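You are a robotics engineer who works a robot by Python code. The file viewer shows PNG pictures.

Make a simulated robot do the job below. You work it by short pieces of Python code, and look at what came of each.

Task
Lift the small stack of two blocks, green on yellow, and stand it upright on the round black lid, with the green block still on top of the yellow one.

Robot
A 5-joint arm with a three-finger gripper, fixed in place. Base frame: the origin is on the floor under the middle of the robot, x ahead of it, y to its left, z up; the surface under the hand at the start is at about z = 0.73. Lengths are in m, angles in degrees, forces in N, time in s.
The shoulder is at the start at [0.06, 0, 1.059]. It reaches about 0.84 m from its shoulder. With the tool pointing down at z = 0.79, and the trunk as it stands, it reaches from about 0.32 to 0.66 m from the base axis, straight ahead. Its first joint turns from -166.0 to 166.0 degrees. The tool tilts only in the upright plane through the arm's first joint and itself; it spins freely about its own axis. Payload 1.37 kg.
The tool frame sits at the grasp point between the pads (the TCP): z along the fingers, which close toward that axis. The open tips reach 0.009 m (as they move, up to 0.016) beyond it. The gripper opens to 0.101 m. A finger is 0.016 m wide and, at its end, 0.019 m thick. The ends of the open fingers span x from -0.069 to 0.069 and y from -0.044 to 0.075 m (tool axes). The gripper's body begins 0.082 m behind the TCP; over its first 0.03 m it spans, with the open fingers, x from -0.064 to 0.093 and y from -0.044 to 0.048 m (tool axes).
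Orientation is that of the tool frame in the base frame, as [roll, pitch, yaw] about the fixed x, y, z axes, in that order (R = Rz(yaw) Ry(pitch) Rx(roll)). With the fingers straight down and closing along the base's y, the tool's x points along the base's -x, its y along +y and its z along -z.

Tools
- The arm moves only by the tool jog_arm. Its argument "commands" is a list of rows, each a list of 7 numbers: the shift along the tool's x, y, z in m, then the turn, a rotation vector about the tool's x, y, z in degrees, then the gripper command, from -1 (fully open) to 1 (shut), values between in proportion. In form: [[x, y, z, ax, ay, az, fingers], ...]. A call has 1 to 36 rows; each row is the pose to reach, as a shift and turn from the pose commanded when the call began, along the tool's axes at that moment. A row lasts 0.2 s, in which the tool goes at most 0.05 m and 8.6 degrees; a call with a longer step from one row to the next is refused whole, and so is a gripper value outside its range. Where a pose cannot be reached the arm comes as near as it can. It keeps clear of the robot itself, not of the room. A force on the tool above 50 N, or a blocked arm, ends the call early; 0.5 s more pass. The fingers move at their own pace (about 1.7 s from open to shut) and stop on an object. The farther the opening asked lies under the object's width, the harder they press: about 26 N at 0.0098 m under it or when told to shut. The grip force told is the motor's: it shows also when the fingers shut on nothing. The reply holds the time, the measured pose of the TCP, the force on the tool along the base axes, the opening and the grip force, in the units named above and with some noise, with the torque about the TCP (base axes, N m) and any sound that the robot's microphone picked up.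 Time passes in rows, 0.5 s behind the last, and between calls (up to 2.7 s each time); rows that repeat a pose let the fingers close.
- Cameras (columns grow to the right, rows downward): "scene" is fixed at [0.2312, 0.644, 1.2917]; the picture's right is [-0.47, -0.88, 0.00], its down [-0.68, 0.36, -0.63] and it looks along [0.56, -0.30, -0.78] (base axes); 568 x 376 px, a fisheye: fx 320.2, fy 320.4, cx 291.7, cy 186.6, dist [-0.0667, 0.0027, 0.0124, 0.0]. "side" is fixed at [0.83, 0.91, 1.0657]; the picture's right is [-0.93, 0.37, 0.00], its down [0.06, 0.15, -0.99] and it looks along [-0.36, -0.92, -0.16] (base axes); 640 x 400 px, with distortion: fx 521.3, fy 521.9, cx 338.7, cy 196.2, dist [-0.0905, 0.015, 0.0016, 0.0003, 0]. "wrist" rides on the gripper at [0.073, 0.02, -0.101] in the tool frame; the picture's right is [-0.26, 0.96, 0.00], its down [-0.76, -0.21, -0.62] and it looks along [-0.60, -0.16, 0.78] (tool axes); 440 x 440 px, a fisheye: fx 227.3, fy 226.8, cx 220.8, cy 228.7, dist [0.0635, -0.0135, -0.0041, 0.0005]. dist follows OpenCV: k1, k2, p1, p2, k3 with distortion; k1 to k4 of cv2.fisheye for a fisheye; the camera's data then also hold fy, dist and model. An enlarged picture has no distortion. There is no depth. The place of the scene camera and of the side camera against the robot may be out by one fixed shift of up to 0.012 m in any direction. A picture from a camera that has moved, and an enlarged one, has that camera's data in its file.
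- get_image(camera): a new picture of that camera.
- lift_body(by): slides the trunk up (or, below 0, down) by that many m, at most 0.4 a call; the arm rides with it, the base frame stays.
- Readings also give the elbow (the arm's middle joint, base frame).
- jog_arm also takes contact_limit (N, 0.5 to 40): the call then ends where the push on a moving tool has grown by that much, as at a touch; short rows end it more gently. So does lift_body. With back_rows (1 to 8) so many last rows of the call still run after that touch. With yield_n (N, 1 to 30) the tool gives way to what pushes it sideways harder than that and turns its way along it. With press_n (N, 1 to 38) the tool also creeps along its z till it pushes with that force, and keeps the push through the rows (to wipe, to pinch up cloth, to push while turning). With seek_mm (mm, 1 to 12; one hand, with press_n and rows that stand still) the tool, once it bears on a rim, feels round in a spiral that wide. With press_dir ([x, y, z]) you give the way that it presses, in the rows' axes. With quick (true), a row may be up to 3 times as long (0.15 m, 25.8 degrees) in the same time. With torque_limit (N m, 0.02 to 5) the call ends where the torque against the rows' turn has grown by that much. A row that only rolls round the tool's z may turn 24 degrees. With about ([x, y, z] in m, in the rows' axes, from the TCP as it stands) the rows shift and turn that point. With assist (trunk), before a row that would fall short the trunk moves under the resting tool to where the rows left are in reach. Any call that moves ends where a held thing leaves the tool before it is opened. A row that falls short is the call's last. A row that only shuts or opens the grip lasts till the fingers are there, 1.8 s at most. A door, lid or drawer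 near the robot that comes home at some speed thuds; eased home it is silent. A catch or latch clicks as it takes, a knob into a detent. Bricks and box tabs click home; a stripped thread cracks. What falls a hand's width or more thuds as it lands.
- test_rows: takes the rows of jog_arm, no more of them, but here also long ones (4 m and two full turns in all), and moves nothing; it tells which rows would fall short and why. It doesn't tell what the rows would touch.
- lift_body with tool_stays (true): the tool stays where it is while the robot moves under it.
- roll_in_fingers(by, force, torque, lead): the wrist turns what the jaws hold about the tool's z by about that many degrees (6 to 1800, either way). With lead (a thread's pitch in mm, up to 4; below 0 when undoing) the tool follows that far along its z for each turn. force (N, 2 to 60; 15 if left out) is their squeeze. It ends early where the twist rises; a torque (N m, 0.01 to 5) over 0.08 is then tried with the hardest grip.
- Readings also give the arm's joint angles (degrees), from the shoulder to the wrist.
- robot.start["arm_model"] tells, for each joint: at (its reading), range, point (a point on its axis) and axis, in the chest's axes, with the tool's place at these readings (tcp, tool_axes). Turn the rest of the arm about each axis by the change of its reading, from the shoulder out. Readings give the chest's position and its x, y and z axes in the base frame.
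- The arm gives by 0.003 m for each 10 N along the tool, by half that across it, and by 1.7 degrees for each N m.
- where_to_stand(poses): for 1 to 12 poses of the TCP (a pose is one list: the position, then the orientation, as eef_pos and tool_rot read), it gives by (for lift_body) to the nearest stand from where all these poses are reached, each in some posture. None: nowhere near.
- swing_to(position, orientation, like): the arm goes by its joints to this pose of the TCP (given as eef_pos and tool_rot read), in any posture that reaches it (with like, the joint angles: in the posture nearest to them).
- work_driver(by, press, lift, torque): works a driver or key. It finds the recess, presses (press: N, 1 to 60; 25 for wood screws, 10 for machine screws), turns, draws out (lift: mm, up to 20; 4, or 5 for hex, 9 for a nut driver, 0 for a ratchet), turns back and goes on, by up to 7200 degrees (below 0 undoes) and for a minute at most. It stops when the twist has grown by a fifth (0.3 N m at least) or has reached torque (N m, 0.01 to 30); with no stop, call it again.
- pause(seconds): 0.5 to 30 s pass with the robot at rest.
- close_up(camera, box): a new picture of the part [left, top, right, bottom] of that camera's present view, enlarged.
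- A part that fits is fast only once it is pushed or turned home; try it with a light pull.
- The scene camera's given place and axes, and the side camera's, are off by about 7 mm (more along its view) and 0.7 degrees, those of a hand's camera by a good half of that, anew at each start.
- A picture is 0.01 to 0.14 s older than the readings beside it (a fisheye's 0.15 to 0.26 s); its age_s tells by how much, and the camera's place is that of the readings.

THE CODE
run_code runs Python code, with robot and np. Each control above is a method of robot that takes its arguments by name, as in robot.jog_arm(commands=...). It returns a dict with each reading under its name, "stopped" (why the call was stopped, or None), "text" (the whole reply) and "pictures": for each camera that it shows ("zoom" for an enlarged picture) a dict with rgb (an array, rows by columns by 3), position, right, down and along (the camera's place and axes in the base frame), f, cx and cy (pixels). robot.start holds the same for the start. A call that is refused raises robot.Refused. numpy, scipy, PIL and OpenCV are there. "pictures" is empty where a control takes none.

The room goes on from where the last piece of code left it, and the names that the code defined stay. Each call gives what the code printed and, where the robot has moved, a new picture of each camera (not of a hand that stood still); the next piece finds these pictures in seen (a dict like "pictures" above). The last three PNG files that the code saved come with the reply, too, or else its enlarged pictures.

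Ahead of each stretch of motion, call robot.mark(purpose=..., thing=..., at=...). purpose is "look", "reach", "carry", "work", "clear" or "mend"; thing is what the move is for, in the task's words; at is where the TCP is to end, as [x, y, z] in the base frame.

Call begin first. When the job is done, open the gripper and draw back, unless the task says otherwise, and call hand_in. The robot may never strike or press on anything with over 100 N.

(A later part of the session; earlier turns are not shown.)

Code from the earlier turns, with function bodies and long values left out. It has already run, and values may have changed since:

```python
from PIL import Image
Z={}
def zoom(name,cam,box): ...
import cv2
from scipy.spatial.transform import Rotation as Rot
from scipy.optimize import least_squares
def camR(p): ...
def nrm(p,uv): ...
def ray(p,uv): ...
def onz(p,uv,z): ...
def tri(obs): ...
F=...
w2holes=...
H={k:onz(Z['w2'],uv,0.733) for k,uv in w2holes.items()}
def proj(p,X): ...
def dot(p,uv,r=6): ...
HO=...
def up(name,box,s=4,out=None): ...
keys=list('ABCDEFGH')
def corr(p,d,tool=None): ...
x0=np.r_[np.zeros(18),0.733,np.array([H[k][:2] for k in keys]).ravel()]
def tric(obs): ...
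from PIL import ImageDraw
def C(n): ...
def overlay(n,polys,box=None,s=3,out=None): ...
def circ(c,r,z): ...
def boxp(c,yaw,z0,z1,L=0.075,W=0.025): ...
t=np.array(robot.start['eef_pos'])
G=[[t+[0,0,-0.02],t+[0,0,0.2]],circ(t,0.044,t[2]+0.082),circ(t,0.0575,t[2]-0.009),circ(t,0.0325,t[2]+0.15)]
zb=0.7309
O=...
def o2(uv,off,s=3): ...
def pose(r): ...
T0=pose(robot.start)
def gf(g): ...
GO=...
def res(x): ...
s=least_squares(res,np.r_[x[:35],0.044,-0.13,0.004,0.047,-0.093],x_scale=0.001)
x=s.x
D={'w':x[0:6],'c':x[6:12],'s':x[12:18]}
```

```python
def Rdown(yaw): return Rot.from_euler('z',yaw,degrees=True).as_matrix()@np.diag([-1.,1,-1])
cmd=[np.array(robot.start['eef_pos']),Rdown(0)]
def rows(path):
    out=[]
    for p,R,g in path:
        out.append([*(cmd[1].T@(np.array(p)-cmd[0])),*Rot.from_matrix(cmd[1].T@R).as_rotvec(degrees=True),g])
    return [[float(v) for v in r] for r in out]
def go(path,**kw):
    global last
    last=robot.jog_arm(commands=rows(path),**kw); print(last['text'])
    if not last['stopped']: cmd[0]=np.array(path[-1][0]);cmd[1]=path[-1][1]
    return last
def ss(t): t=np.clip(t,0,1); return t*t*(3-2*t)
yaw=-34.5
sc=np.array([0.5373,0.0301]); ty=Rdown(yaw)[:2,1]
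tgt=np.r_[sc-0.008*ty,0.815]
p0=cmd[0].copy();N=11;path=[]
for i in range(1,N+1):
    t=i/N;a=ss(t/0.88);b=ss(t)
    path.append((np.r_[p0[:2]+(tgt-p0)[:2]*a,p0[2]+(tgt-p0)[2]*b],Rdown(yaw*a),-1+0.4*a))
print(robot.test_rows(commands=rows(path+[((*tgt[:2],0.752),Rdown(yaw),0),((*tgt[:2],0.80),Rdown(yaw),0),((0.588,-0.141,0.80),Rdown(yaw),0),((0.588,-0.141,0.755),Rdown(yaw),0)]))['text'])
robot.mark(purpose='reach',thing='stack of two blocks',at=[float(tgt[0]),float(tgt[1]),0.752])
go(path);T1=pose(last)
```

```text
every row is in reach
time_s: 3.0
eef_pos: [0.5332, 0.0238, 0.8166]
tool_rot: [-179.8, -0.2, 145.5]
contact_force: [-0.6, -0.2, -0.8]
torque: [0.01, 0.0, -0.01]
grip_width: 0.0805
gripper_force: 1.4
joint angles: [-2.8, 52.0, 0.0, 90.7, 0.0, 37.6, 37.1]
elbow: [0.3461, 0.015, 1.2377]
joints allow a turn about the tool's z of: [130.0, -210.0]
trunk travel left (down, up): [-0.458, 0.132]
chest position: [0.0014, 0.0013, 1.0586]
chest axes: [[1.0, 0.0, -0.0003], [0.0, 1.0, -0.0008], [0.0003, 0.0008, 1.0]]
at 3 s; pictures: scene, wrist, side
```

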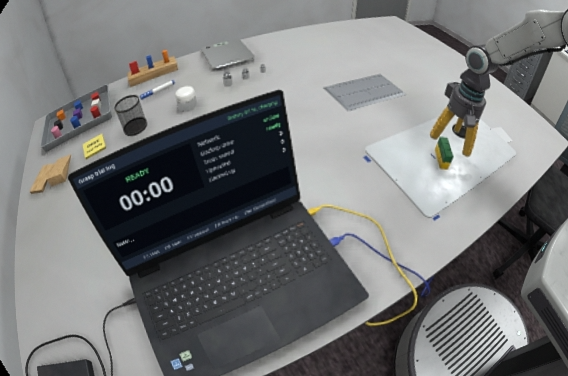

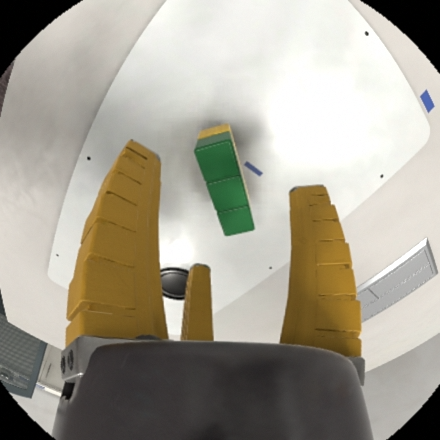

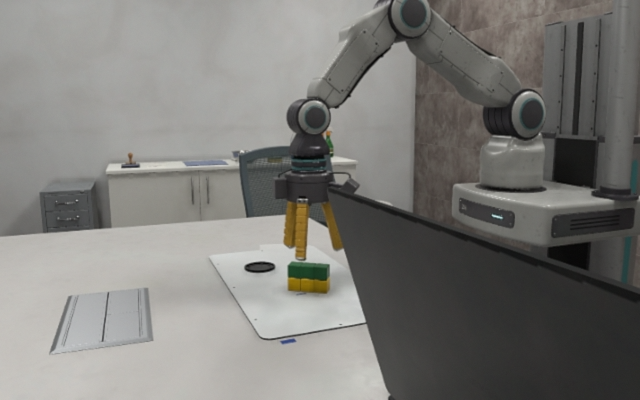

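```python
r=robot.get_image(camera='wrist');Z['w5']=r['pictures']['wrist'];print(r['text'])
zoom('w6','wrist',[160,110,290,245]);zoom('s5','side',[255,160,365,300]);zoom('c5','scene',[420,75,500,175]);
print({k:proj(C('w5'),[*x[19:35].reshape(8,2)[i],x[18]]).round(1) for i,k in enumerate(keys)})
print({k:np.round(dot(Z['w5'],uv,3),1) for k,uv in {'D':(89,158),'G':(367,33),'H':(382,176),'B':(270,268),'E':(57,255)}.items()})
zb=x[18]
O=boxp(sc,-34.5,zb,zb+0.025,W=0.024)+boxp(sc,-34.5,zb+0.025,zb+0.05,W=0.024)
t=T1[0];G=[[t+[0,0,-0.08],t+[0,0,0.2]],circ(t,0.044,t[2]+0.082)]
for k,v in gf(x[35:]).items():
    X=t+T1[1]@v; print(k,proj(C('s5'),X),proj(C('c5'),X))
overlay('w6',O,None,2);overlay('s5',O+G,(170,0,470,397),3);overlay('c5',O+G,None,2)
```

```text
taken
w6 669.7 205.3 390.3 (440, 440, 3)
s5 1472.6 401.5 102.4 (397, 640, 3)
c5 1359.7 -583.4 618.5 (568, 568, 3)
{'A': array([195.6, 320.7]), 'B': array([270. , 268.2]), 'C': array([115.2, 310.5]), 'D': array([ 88.1, 158.5]), 'E': array([ 56.6, 255.5]), 'F': array([191.1,  -9.9]), 'G': array([366.2,  33.7]), 'H': array([381. , 176.4])}
{'D': array([ 88.3, 157.9]), 'G': array([366.3,  33.1]), 'H': array([381.4, 175.7]), 'B': array([270.1, 267.5]), 'E': array([ 57. , 254.7])}
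b0 [297.2465  51.6181] [219.4525 155.8832]
b1 [366.3872  48.7563] [292.432  206.5993]
m0 [290.5638 111.1158] [179.5575 219.1325]
m1 [304.3451 111.6363] [183.8079 229.8035]
palm [318.2796 116.4923] [268.3619 250.7763]
at 3 s; pictures: w6_o.png, s5_o.png, c5_o.png
```

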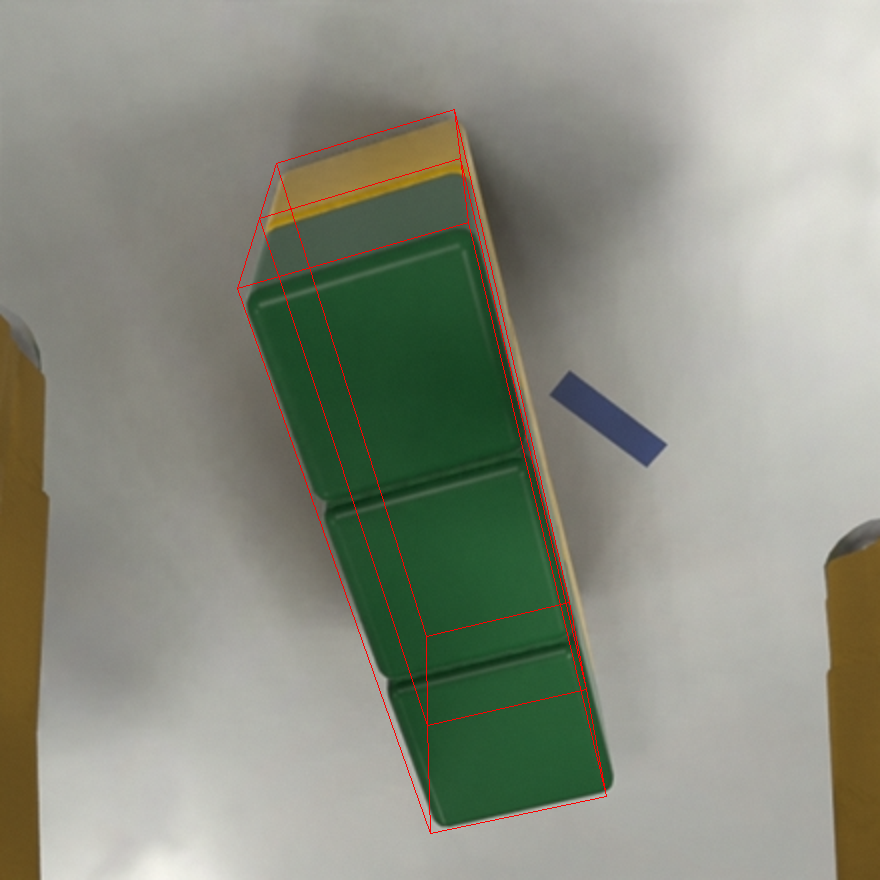

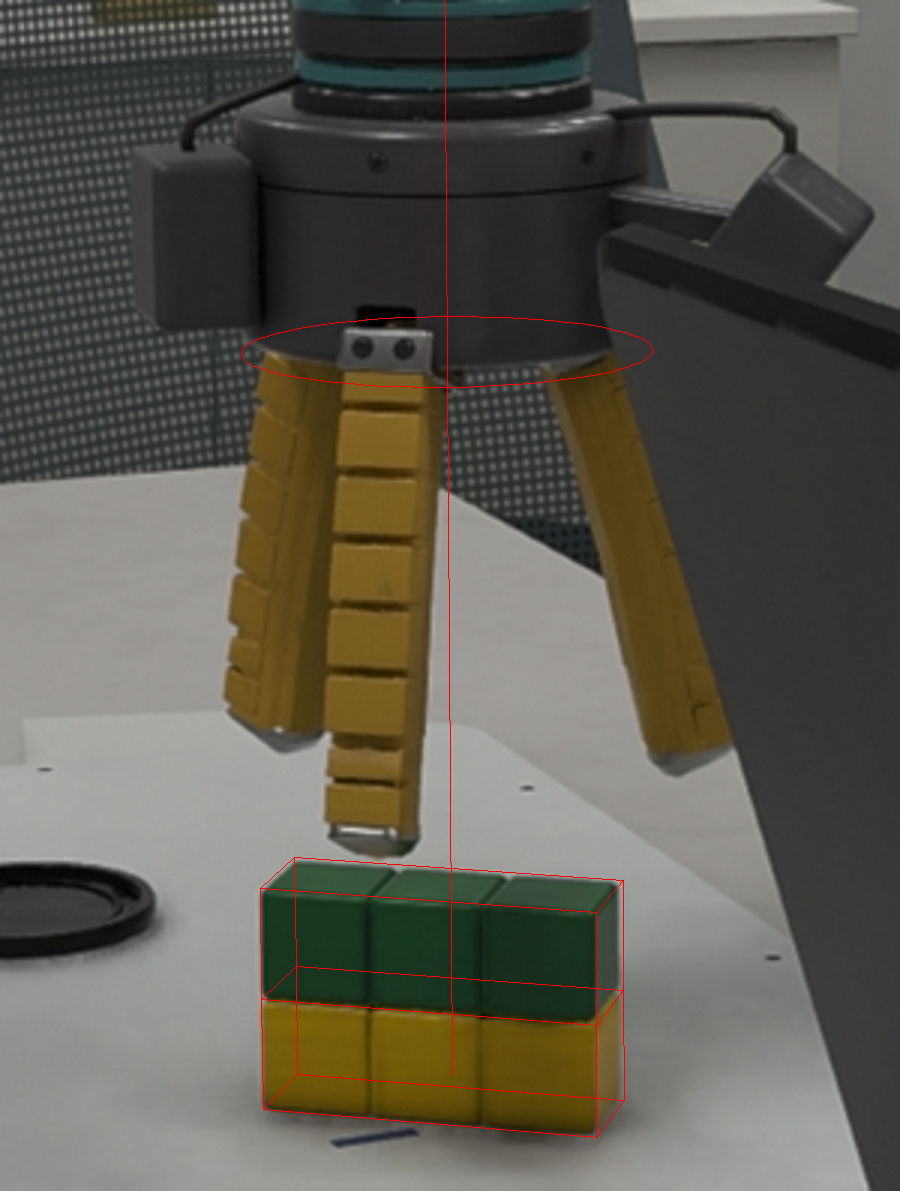

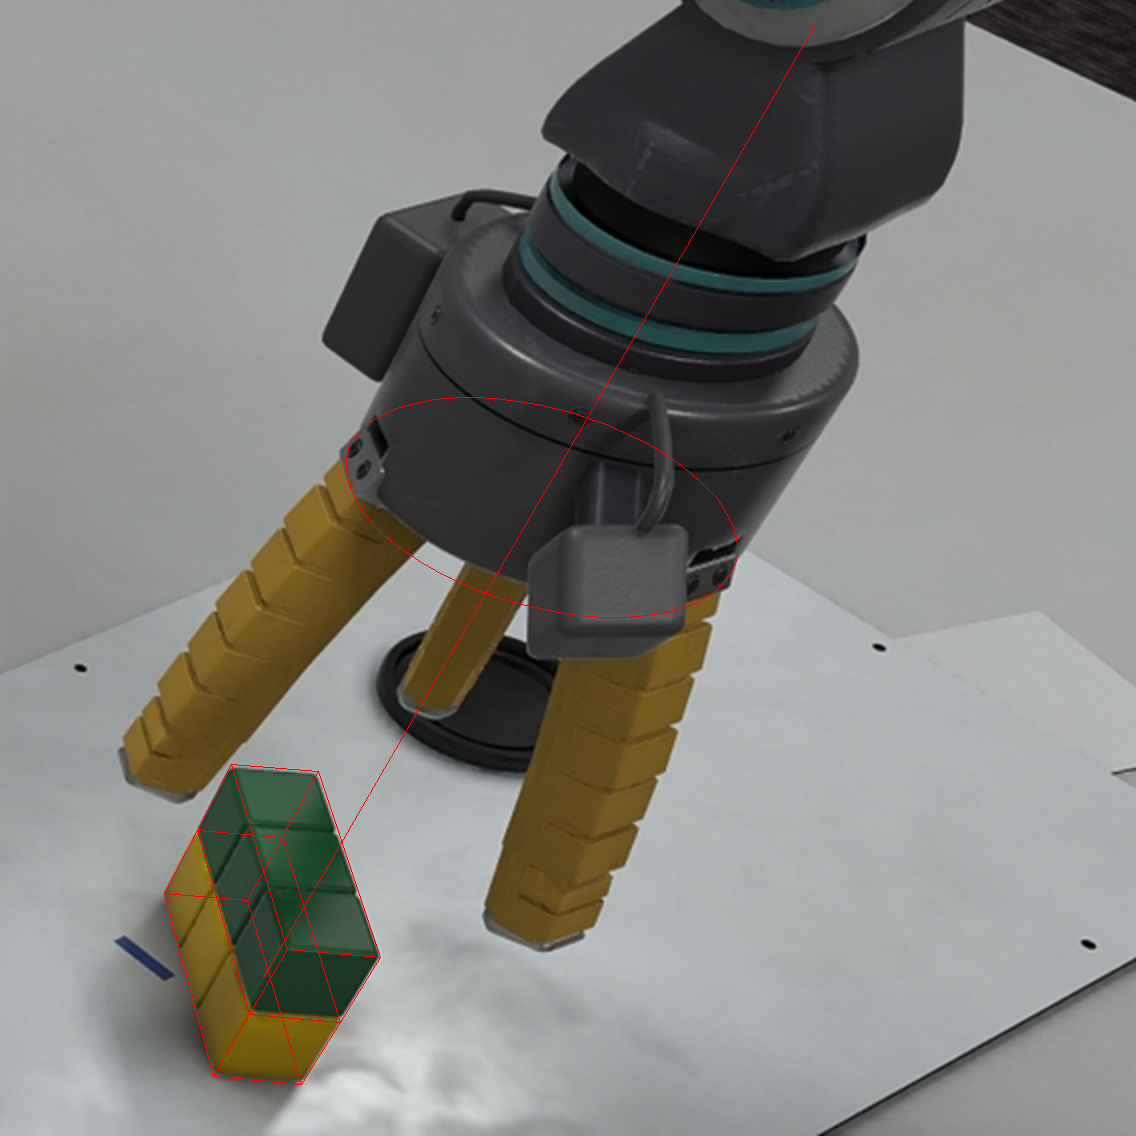

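```python
g0=np.r_[sc-0.0076*ty,0.753]
robot.mark(purpose='reach',thing='stack of two blocks',at=[float(v) for v in g0])
p0=cmd[0].copy();N=7
path=[(p0+(g0-p0)*ss(i/N),Rdown(yaw),-0.6) for i in range(1,N+1)]
path+=[(g0,Rdown(yaw),0.38)]
go(path);T2=pose(last)
zoom('w7','wrist',[130,130,330,330]);zoom('s6','side',[260,215,360,305]);zoom('c6','scene',[415,110,480,180]);
```

```text
time_s: 6.0
eef_pos: [0.5332, 0.0226, 0.7542]
tool_rot: [-179.8, -0.2, 145.5]
contact_force: [-1.3, 0.0, 0.9]
torque: [0.05, -0.02, 0.04]
grip_width: 0.0332
gripper_force: 11.5
joint angles: [-2.7, 60.0, 0.0, 89.1, 0.0, 31.2, 37.1]
elbow: [0.3687, 0.0137, 1.197]
joints allow a turn about the tool's z of: [130.0, -210.0]
trunk travel left (down, up): [-0.458, 0.132]
chest position: [0.0014, 0.0013, 1.0586]
chest axes: [[1.0, 0.0, -0.0003], [0.0, 1.0, -0.0008], [0.0003, 0.0008, 1.0]]
w7 439.5 197.2 216.6 (440, 440, 3)
s6 2286.7 446.6 -82.5 (397, 640, 3)
c6 1906.1 -781.1 578.9 (568, 568, 3)
at 6 s; pictures: scene, wrist, side, w7.png, s6.png, c6.png
```

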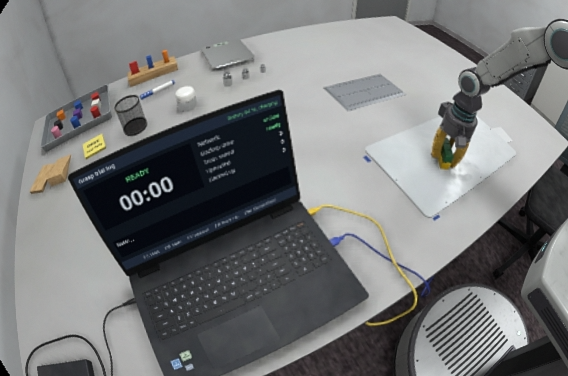

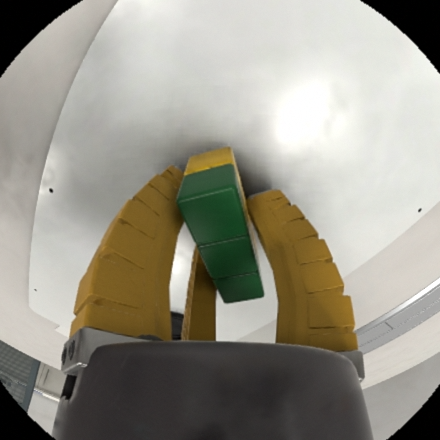

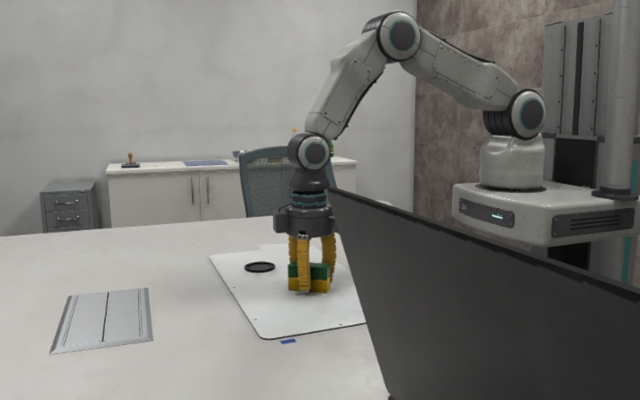

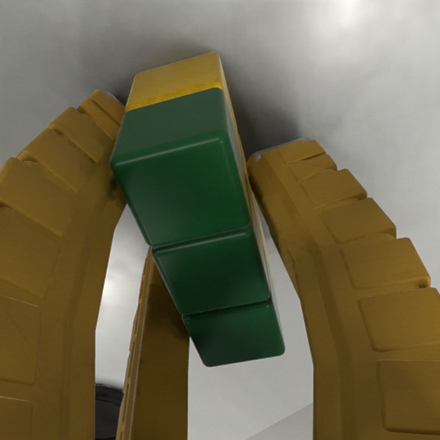

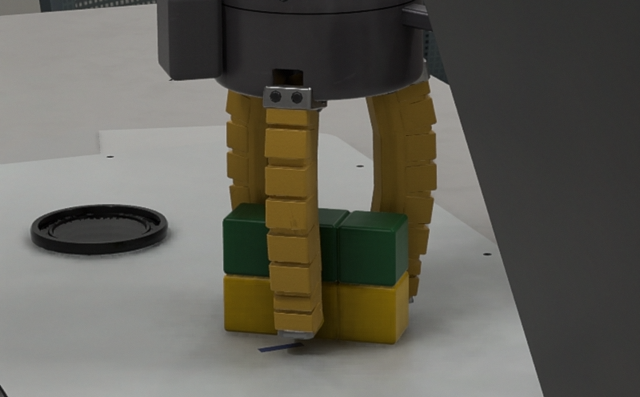

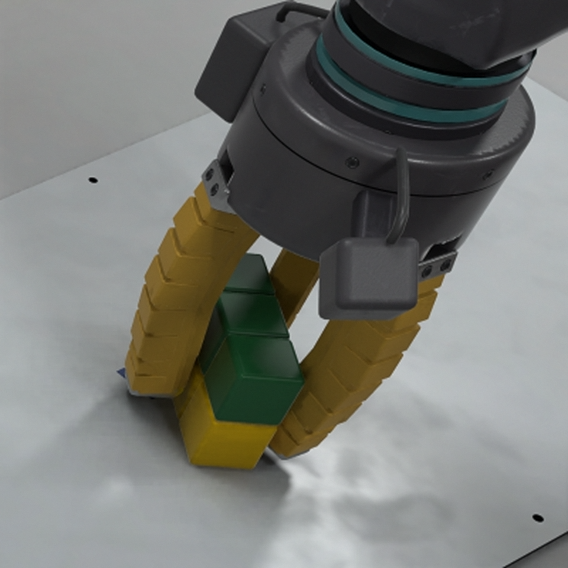

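```python
overlay('w7',O,(60,20,360,400),3)
# lid silhouette fit
def lidpts(n,seed,th):
    g=cv2.GaussianBlur(Z[n]['rgb'].mean(2).astype(np.float32),(0,0),0.7);m=(g<th).astype(np.uint8)
    cs,_=cv2.findContours(m,cv2.RETR_EXTERNAL,cv2.CHAIN_APPROX_NONE)
    c=[c for c in cs if cv2.pointPolygonTest(c,seed,False)>0][0];return c[::6,0].astype(float)
LP={'c2':lidpts('c2',(430,115),75),'s1':lidpts('s1',(150,180),70),'w4':lidpts('w4',(222,212),75)}
def lres(v):
    r=[]
    for n,P in LP.items():
        p=C(n);uv=np.array([proj(p,X) for X in circ(v[:2],v[2],zb)+circ(v[:2],v[2],zb+v[3])],np.float32)
        h=cv2.convexHull(uv);r+=[cv2.pointPolygonTest(h,tuple(q),True)-0.5 for q in P]
    return np.array(r)
sl=least_squares(lres,[0.592,-0.134,0.032,0.007],x_scale=0.001,diff_step=[1e-4,4e-4,2e-3,1e-2],loss='soft_l1');print(sl.x,sl.fun.std())
L=sl.x;LO=[circ(L[:2],L[2],zb),circ(L[:2],L[2],zb+L[3])]
overlay('s1',LO,(40,120,270,240),4);overlay('c6',O,(100,230,400,500),3)
```

```text
[ 0.5927 -0.1342  0.0322  0.0062] 1.1402965678284234
at 6 s; pictures: w7_o.png, s1_o.png, c6_o.png
```

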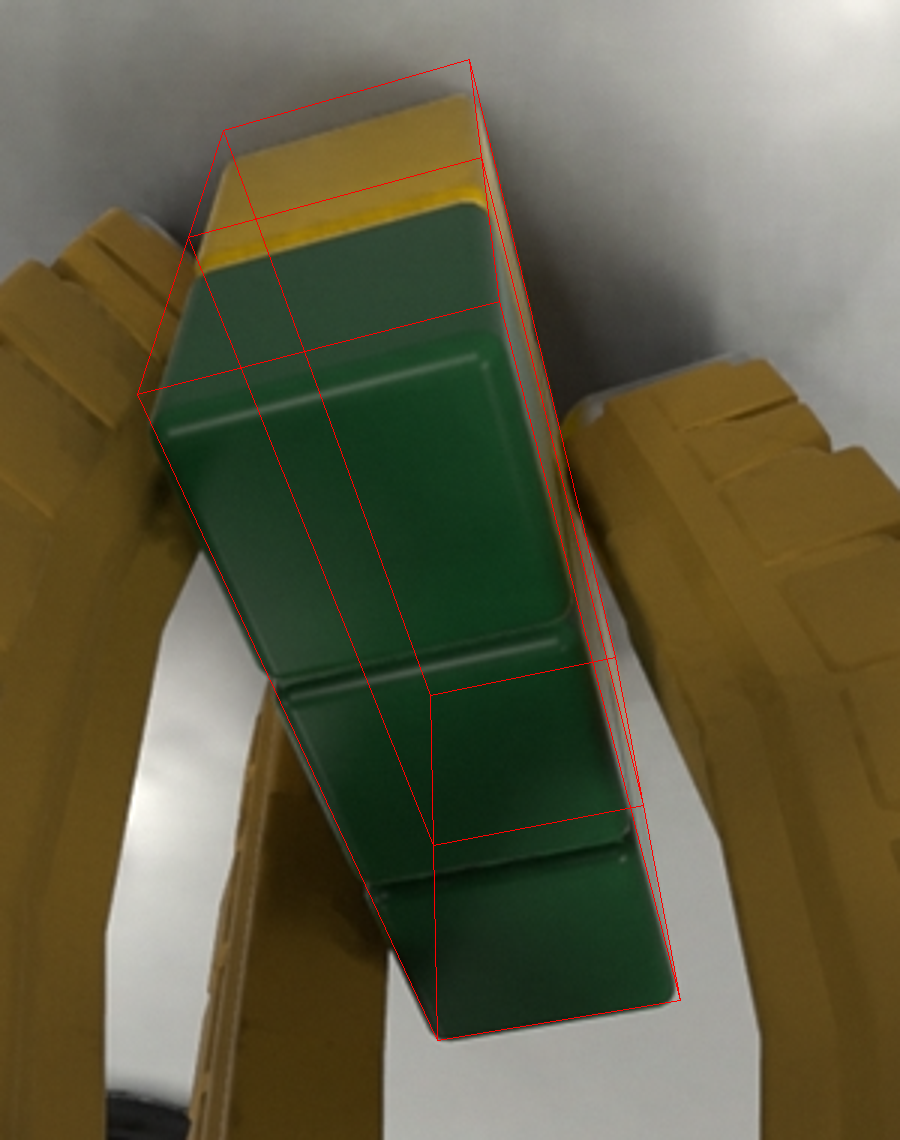

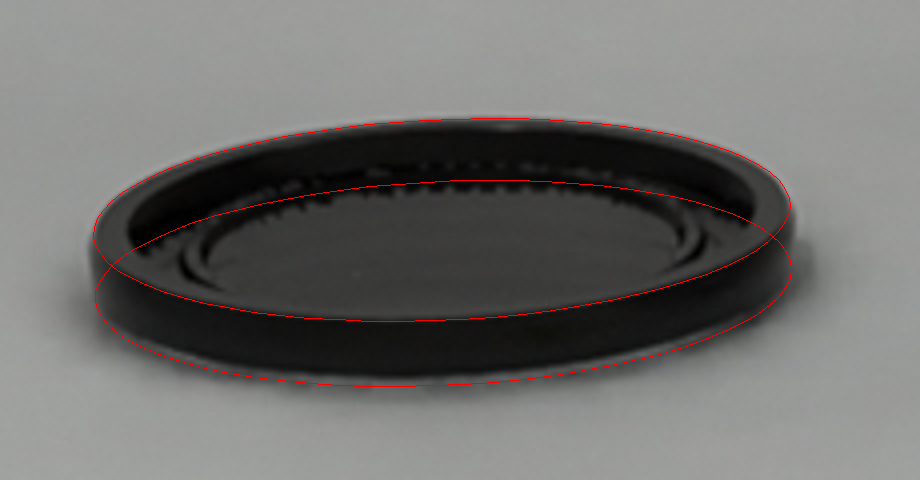

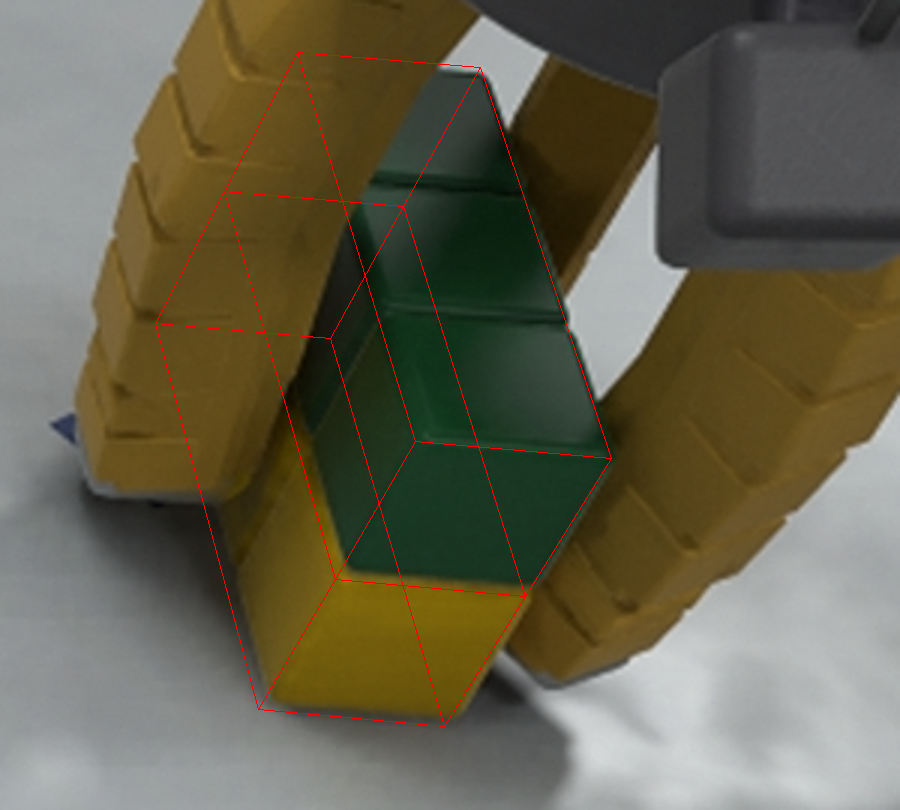

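```python
gc=0.48
place=np.array([0.5884,-0.1395,0.759])
robot.mark(purpose='carry',thing='stack of two blocks',at=[float(v) for v in place])
p0=cmd[0].copy();p1=p0+[0,0,0.03];N=5
path=[(p0,Rdown(yaw),gc)]+[(p0+(p1-p0)*ss(i/N),Rdown(yaw),gc) for i in range(1,N+1)]
go(path);T3=pose(last)
zoom('w8','wrist',[130,130,330,330]);zoom('s7','side',[260,215,360,305]);zoom('c7','scene',[415,110,480,180]);
```

```text
time_s: 8.1
eef_pos: [0.532, 0.0243, 0.7834]
tool_rot: [-179.9, -0.1, 145.5]
contact_force: [-0.7, 0.3, -1.8]
torque: [0.0, -0.01, -0.02]
grip_width: 0.0306
gripper_force: 17.7
joint angles: [-2.8, 55.9, 0.0, 90.5, 0.0, 33.7, 37.2]
elbow: [0.3576, 0.0119, 1.2173]
joints allow a turn about the tool's z of: [130.0, -210.0]
trunk travel left (down, up): [-0.458, 0.132]
chest position: [0.0015, 0.0013, 1.0586]
chest axes: [[1.0, 0.0, -0.0004], [0.0, 1.0, -0.0008], [0.0004, 0.0008, 1.0]]
w8 439.5 197.2 216.6 (440, 440, 3)
s7 2286.7 446.6 -82.5 (397, 640, 3)
c7 1906.1 -781.1 578.9 (568, 568, 3)
at 8 s; pictures: scene, wrist, side, w8.png, s7.png, c7.png
```

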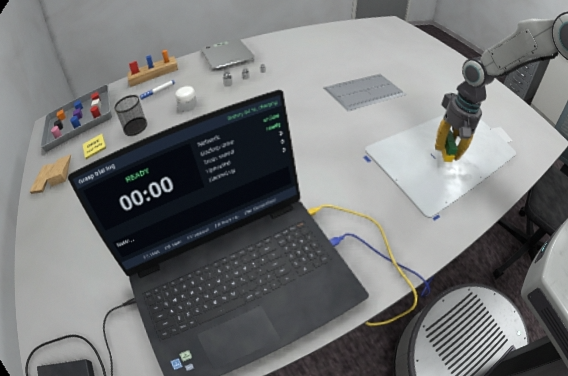

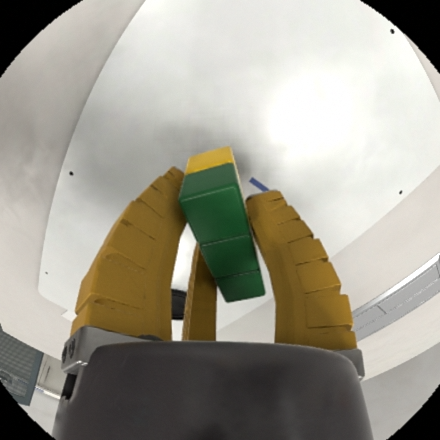

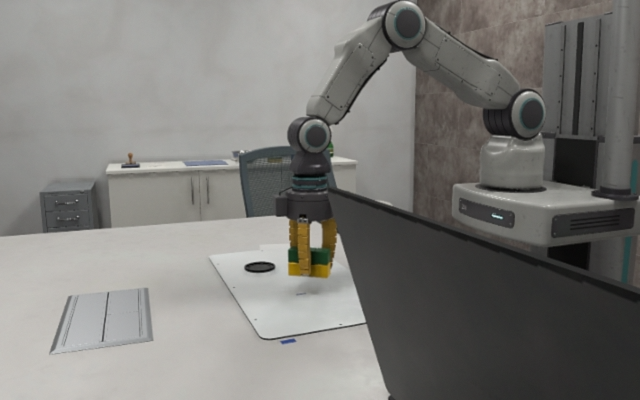

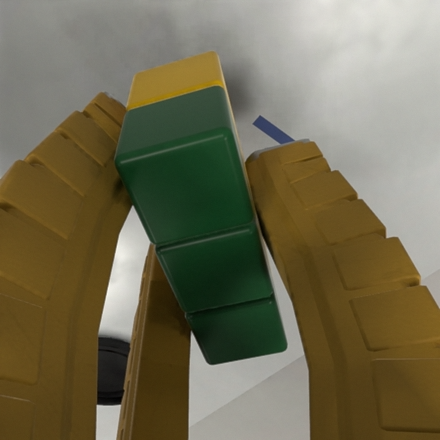

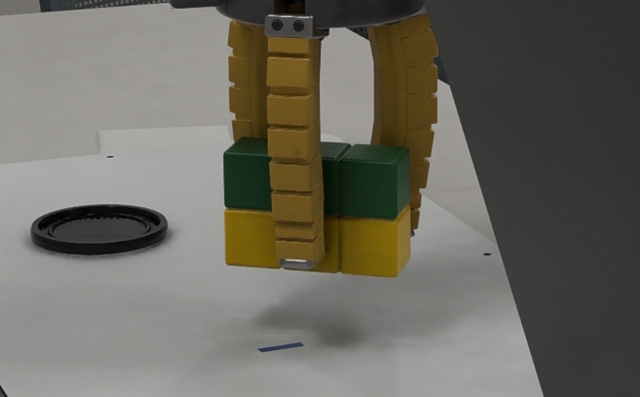

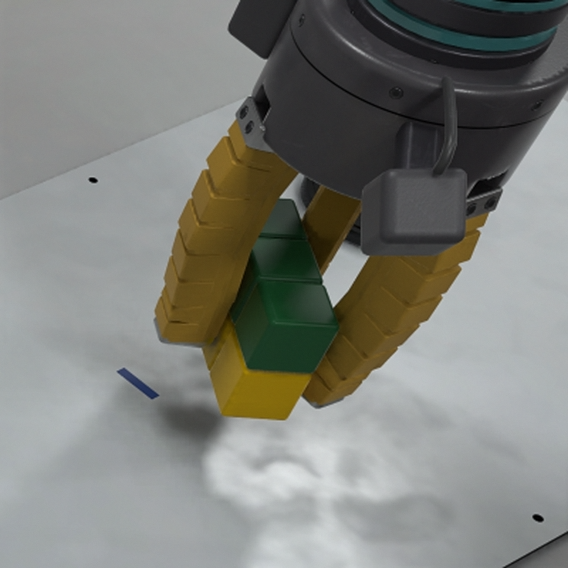

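```python
p0=cmd[0].copy();p1=place+[0,0,0.009];N=13;path=[]
for i in range(1,N+1):
    t=i/N;a=ss(t/0.93);b=ss((t-0.6)/0.4)
    path.append((np.r_[p0[:2]+(p1-p0)[:2]*a,p0[2]+(p1-p0)[2]*b],Rdown(yaw),gc))
go(path);T4=pose(last)
zoom('w9','wrist',[130,110,330,310]);zoom('s8','side',[215,215,305,285]);zoom('c8','scene',[435,95,490,150]);
z1=zb+0.006+0.009
O2=boxp(L[:2],-34.5,z1,z1+0.025,W=0.024)+boxp(L[:2],-34.5,z1+0.025,z1+0.05,W=0.024)+LO[1:]
overlay('w9',O2,None,2);overlay('s8',O2,None,2);overlay('c8',O2,None,2)
```

```text
time_s: 10.9
eef_pos: [0.588, -0.1414, 0.7683]
tool_rot: [-179.9, -0.1, 145.5]
contact_force: [0.1, 0.3, -0.2]
torque: [-0.01, 0.0, -0.01]
grip_width: 0.0256
gripper_force: 3.8
joint angles: [15.0, 68.2, 0.0, 63.2, 0.0, 48.7, 19.4]
elbow: [0.3739, -0.0835, 1.152]
joints allow a turn about the tool's z of: [150.0, -190.0]
trunk travel left (down, up): [-0.458, 0.132]
chest position: [0.0016, 0.0008, 1.0586]
chest axes: [[1.0, 0.0, -0.0005], [0.0, 1.0, -0.0003], [0.0005, 0.0003, 1.0]]
stopped in row 13: the held thing left the tool; the commanded pose is now the measured one
w9 433.6 196.9 265.8 (440, 440, 3)
s8 2933.8 765.3 -105.8 (397, 640, 3)
c8 2027.6 -994.9 771.2 (568, 568, 3)
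at 11 s; pictures: scene, wrist, side, w9_o.png, s8_o.png, c8_o.png
```

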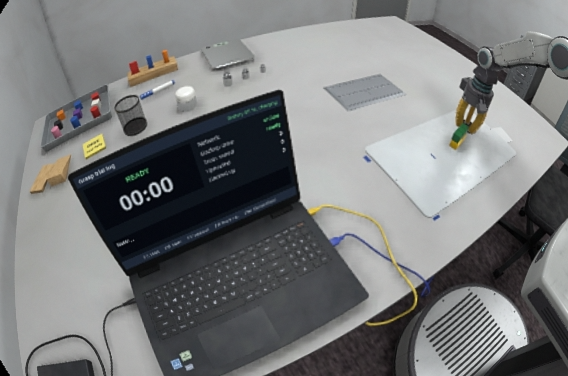

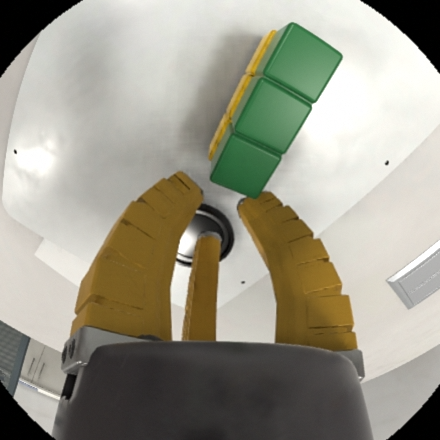

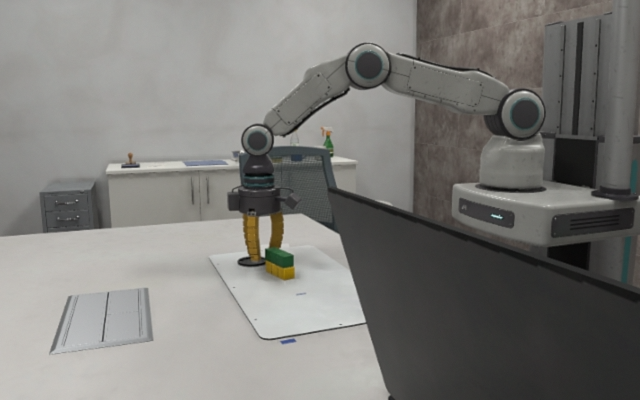

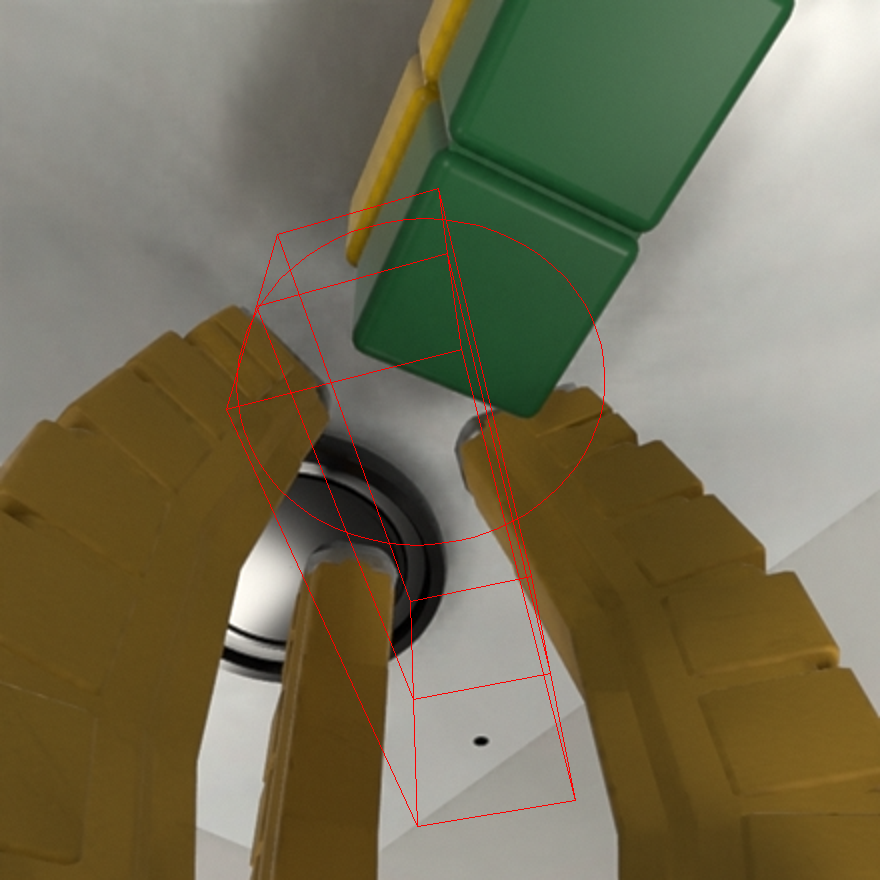

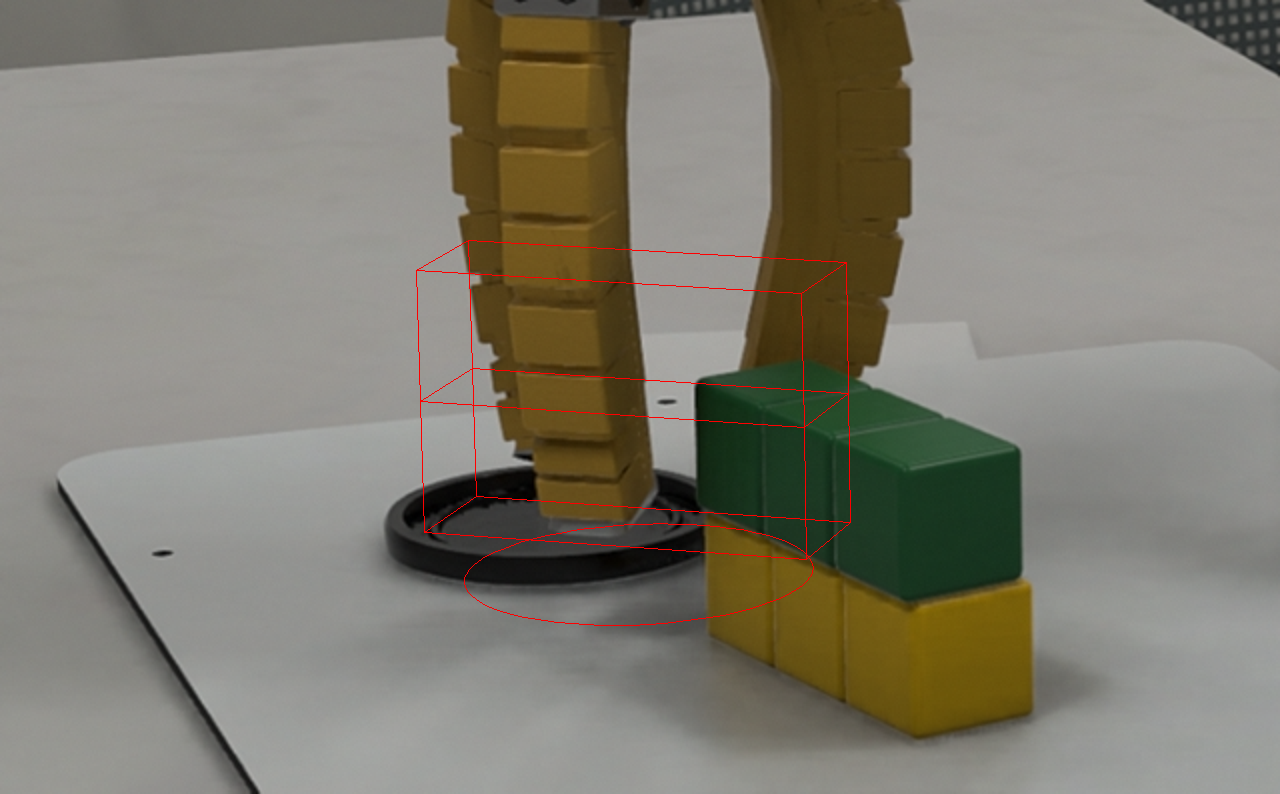

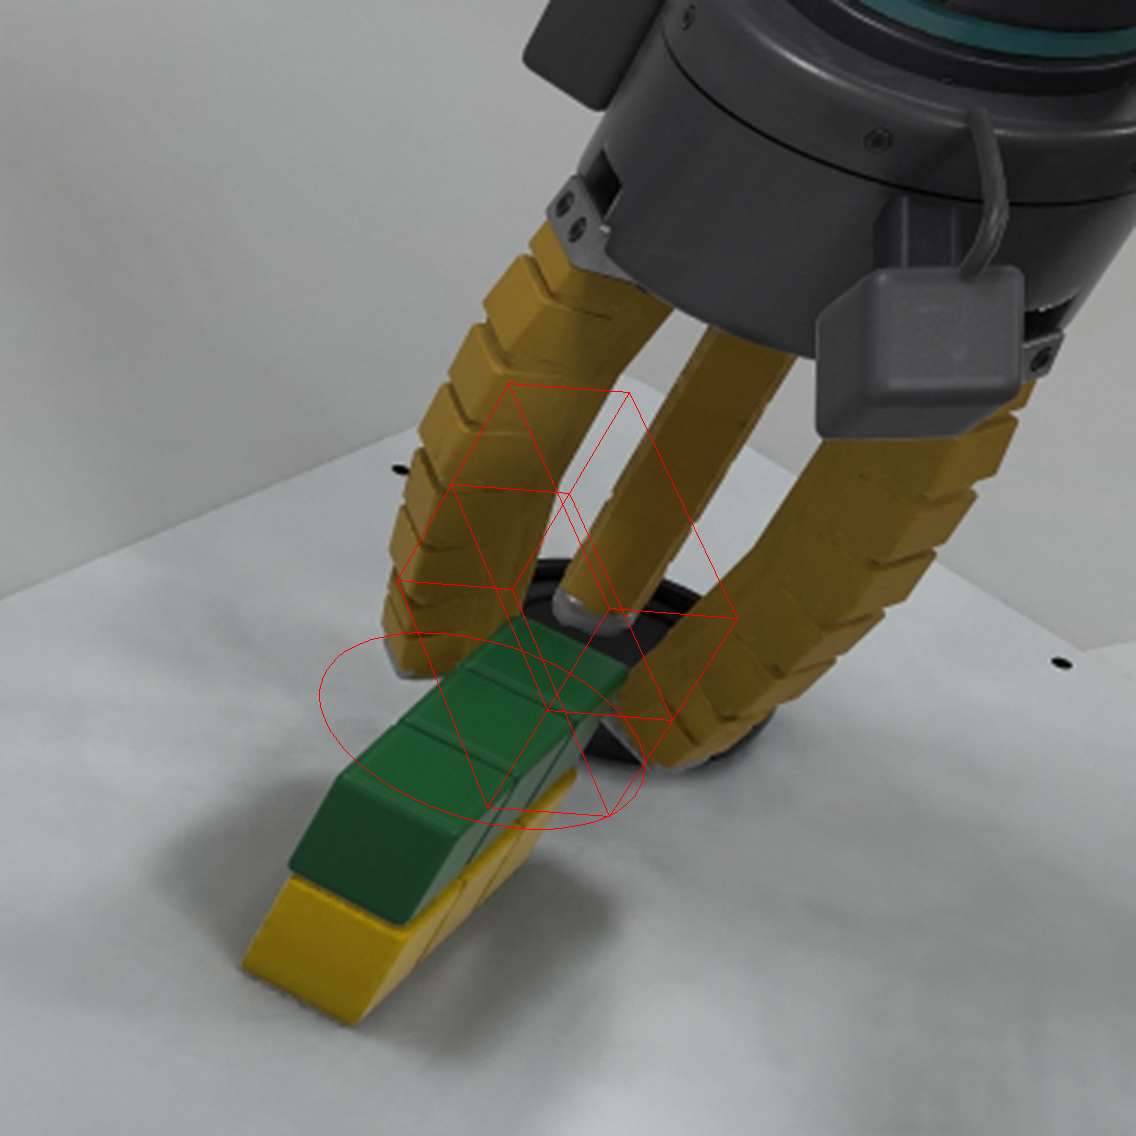

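```python
r=robot.get_image(camera='wrist');Z['w10']=r['pictures']['wrist']
zoom('w11','wrist',[170,10,370,210]);zoom('s9','side',[225,225,305,290]);zoom('c9','scene',[440,110,488,158]);zoom('w12','wrist',[160,185,260,285]);
print({k:proj(C('w10'),[*x[19:35].reshape(8,2)[i],x[18]]).round(1) for i,k in enumerate(keys)})
print({k:np.round(dot(Z['w10'],uv,3),1) for k,uv in {'E':(15,152),'B':(387,162),'A':(243,282)}.items()})
up('w11',(0,0,440,440),2);up('s9',(0,0,640,397),2);up('c9',(0,0,568,568),2)
```

```text
w11 278.5 105.9 463.1 (440, 440, 3)
s9 3160.4 768.9 -174.7 (397, 640, 3)
c9 2118.9 -1050.5 697.5 (568, 568, 3)
w12 964.4 268.3 191.3 (440, 440, 3)
{'A': array([243.3, 282.1]), 'B': array([387.4, 162. ]), 'C': array([106.5, 267.7]), 'D': array([113.9, -62.2]), 'E': array([ 14. , 150.8]), 'F': array([166.4, 569.6]), 'G': array([ 15.7, 519.5]), 'H': array([489.8,  48.4])}
{'E': array([ 14.9, 151.4]), 'B': array([386.6, 162.7]), 'A': array([242.7, 281.9])}
at 11 s; pictures: w11_u.png, s9_u.png, c9_u.png
```

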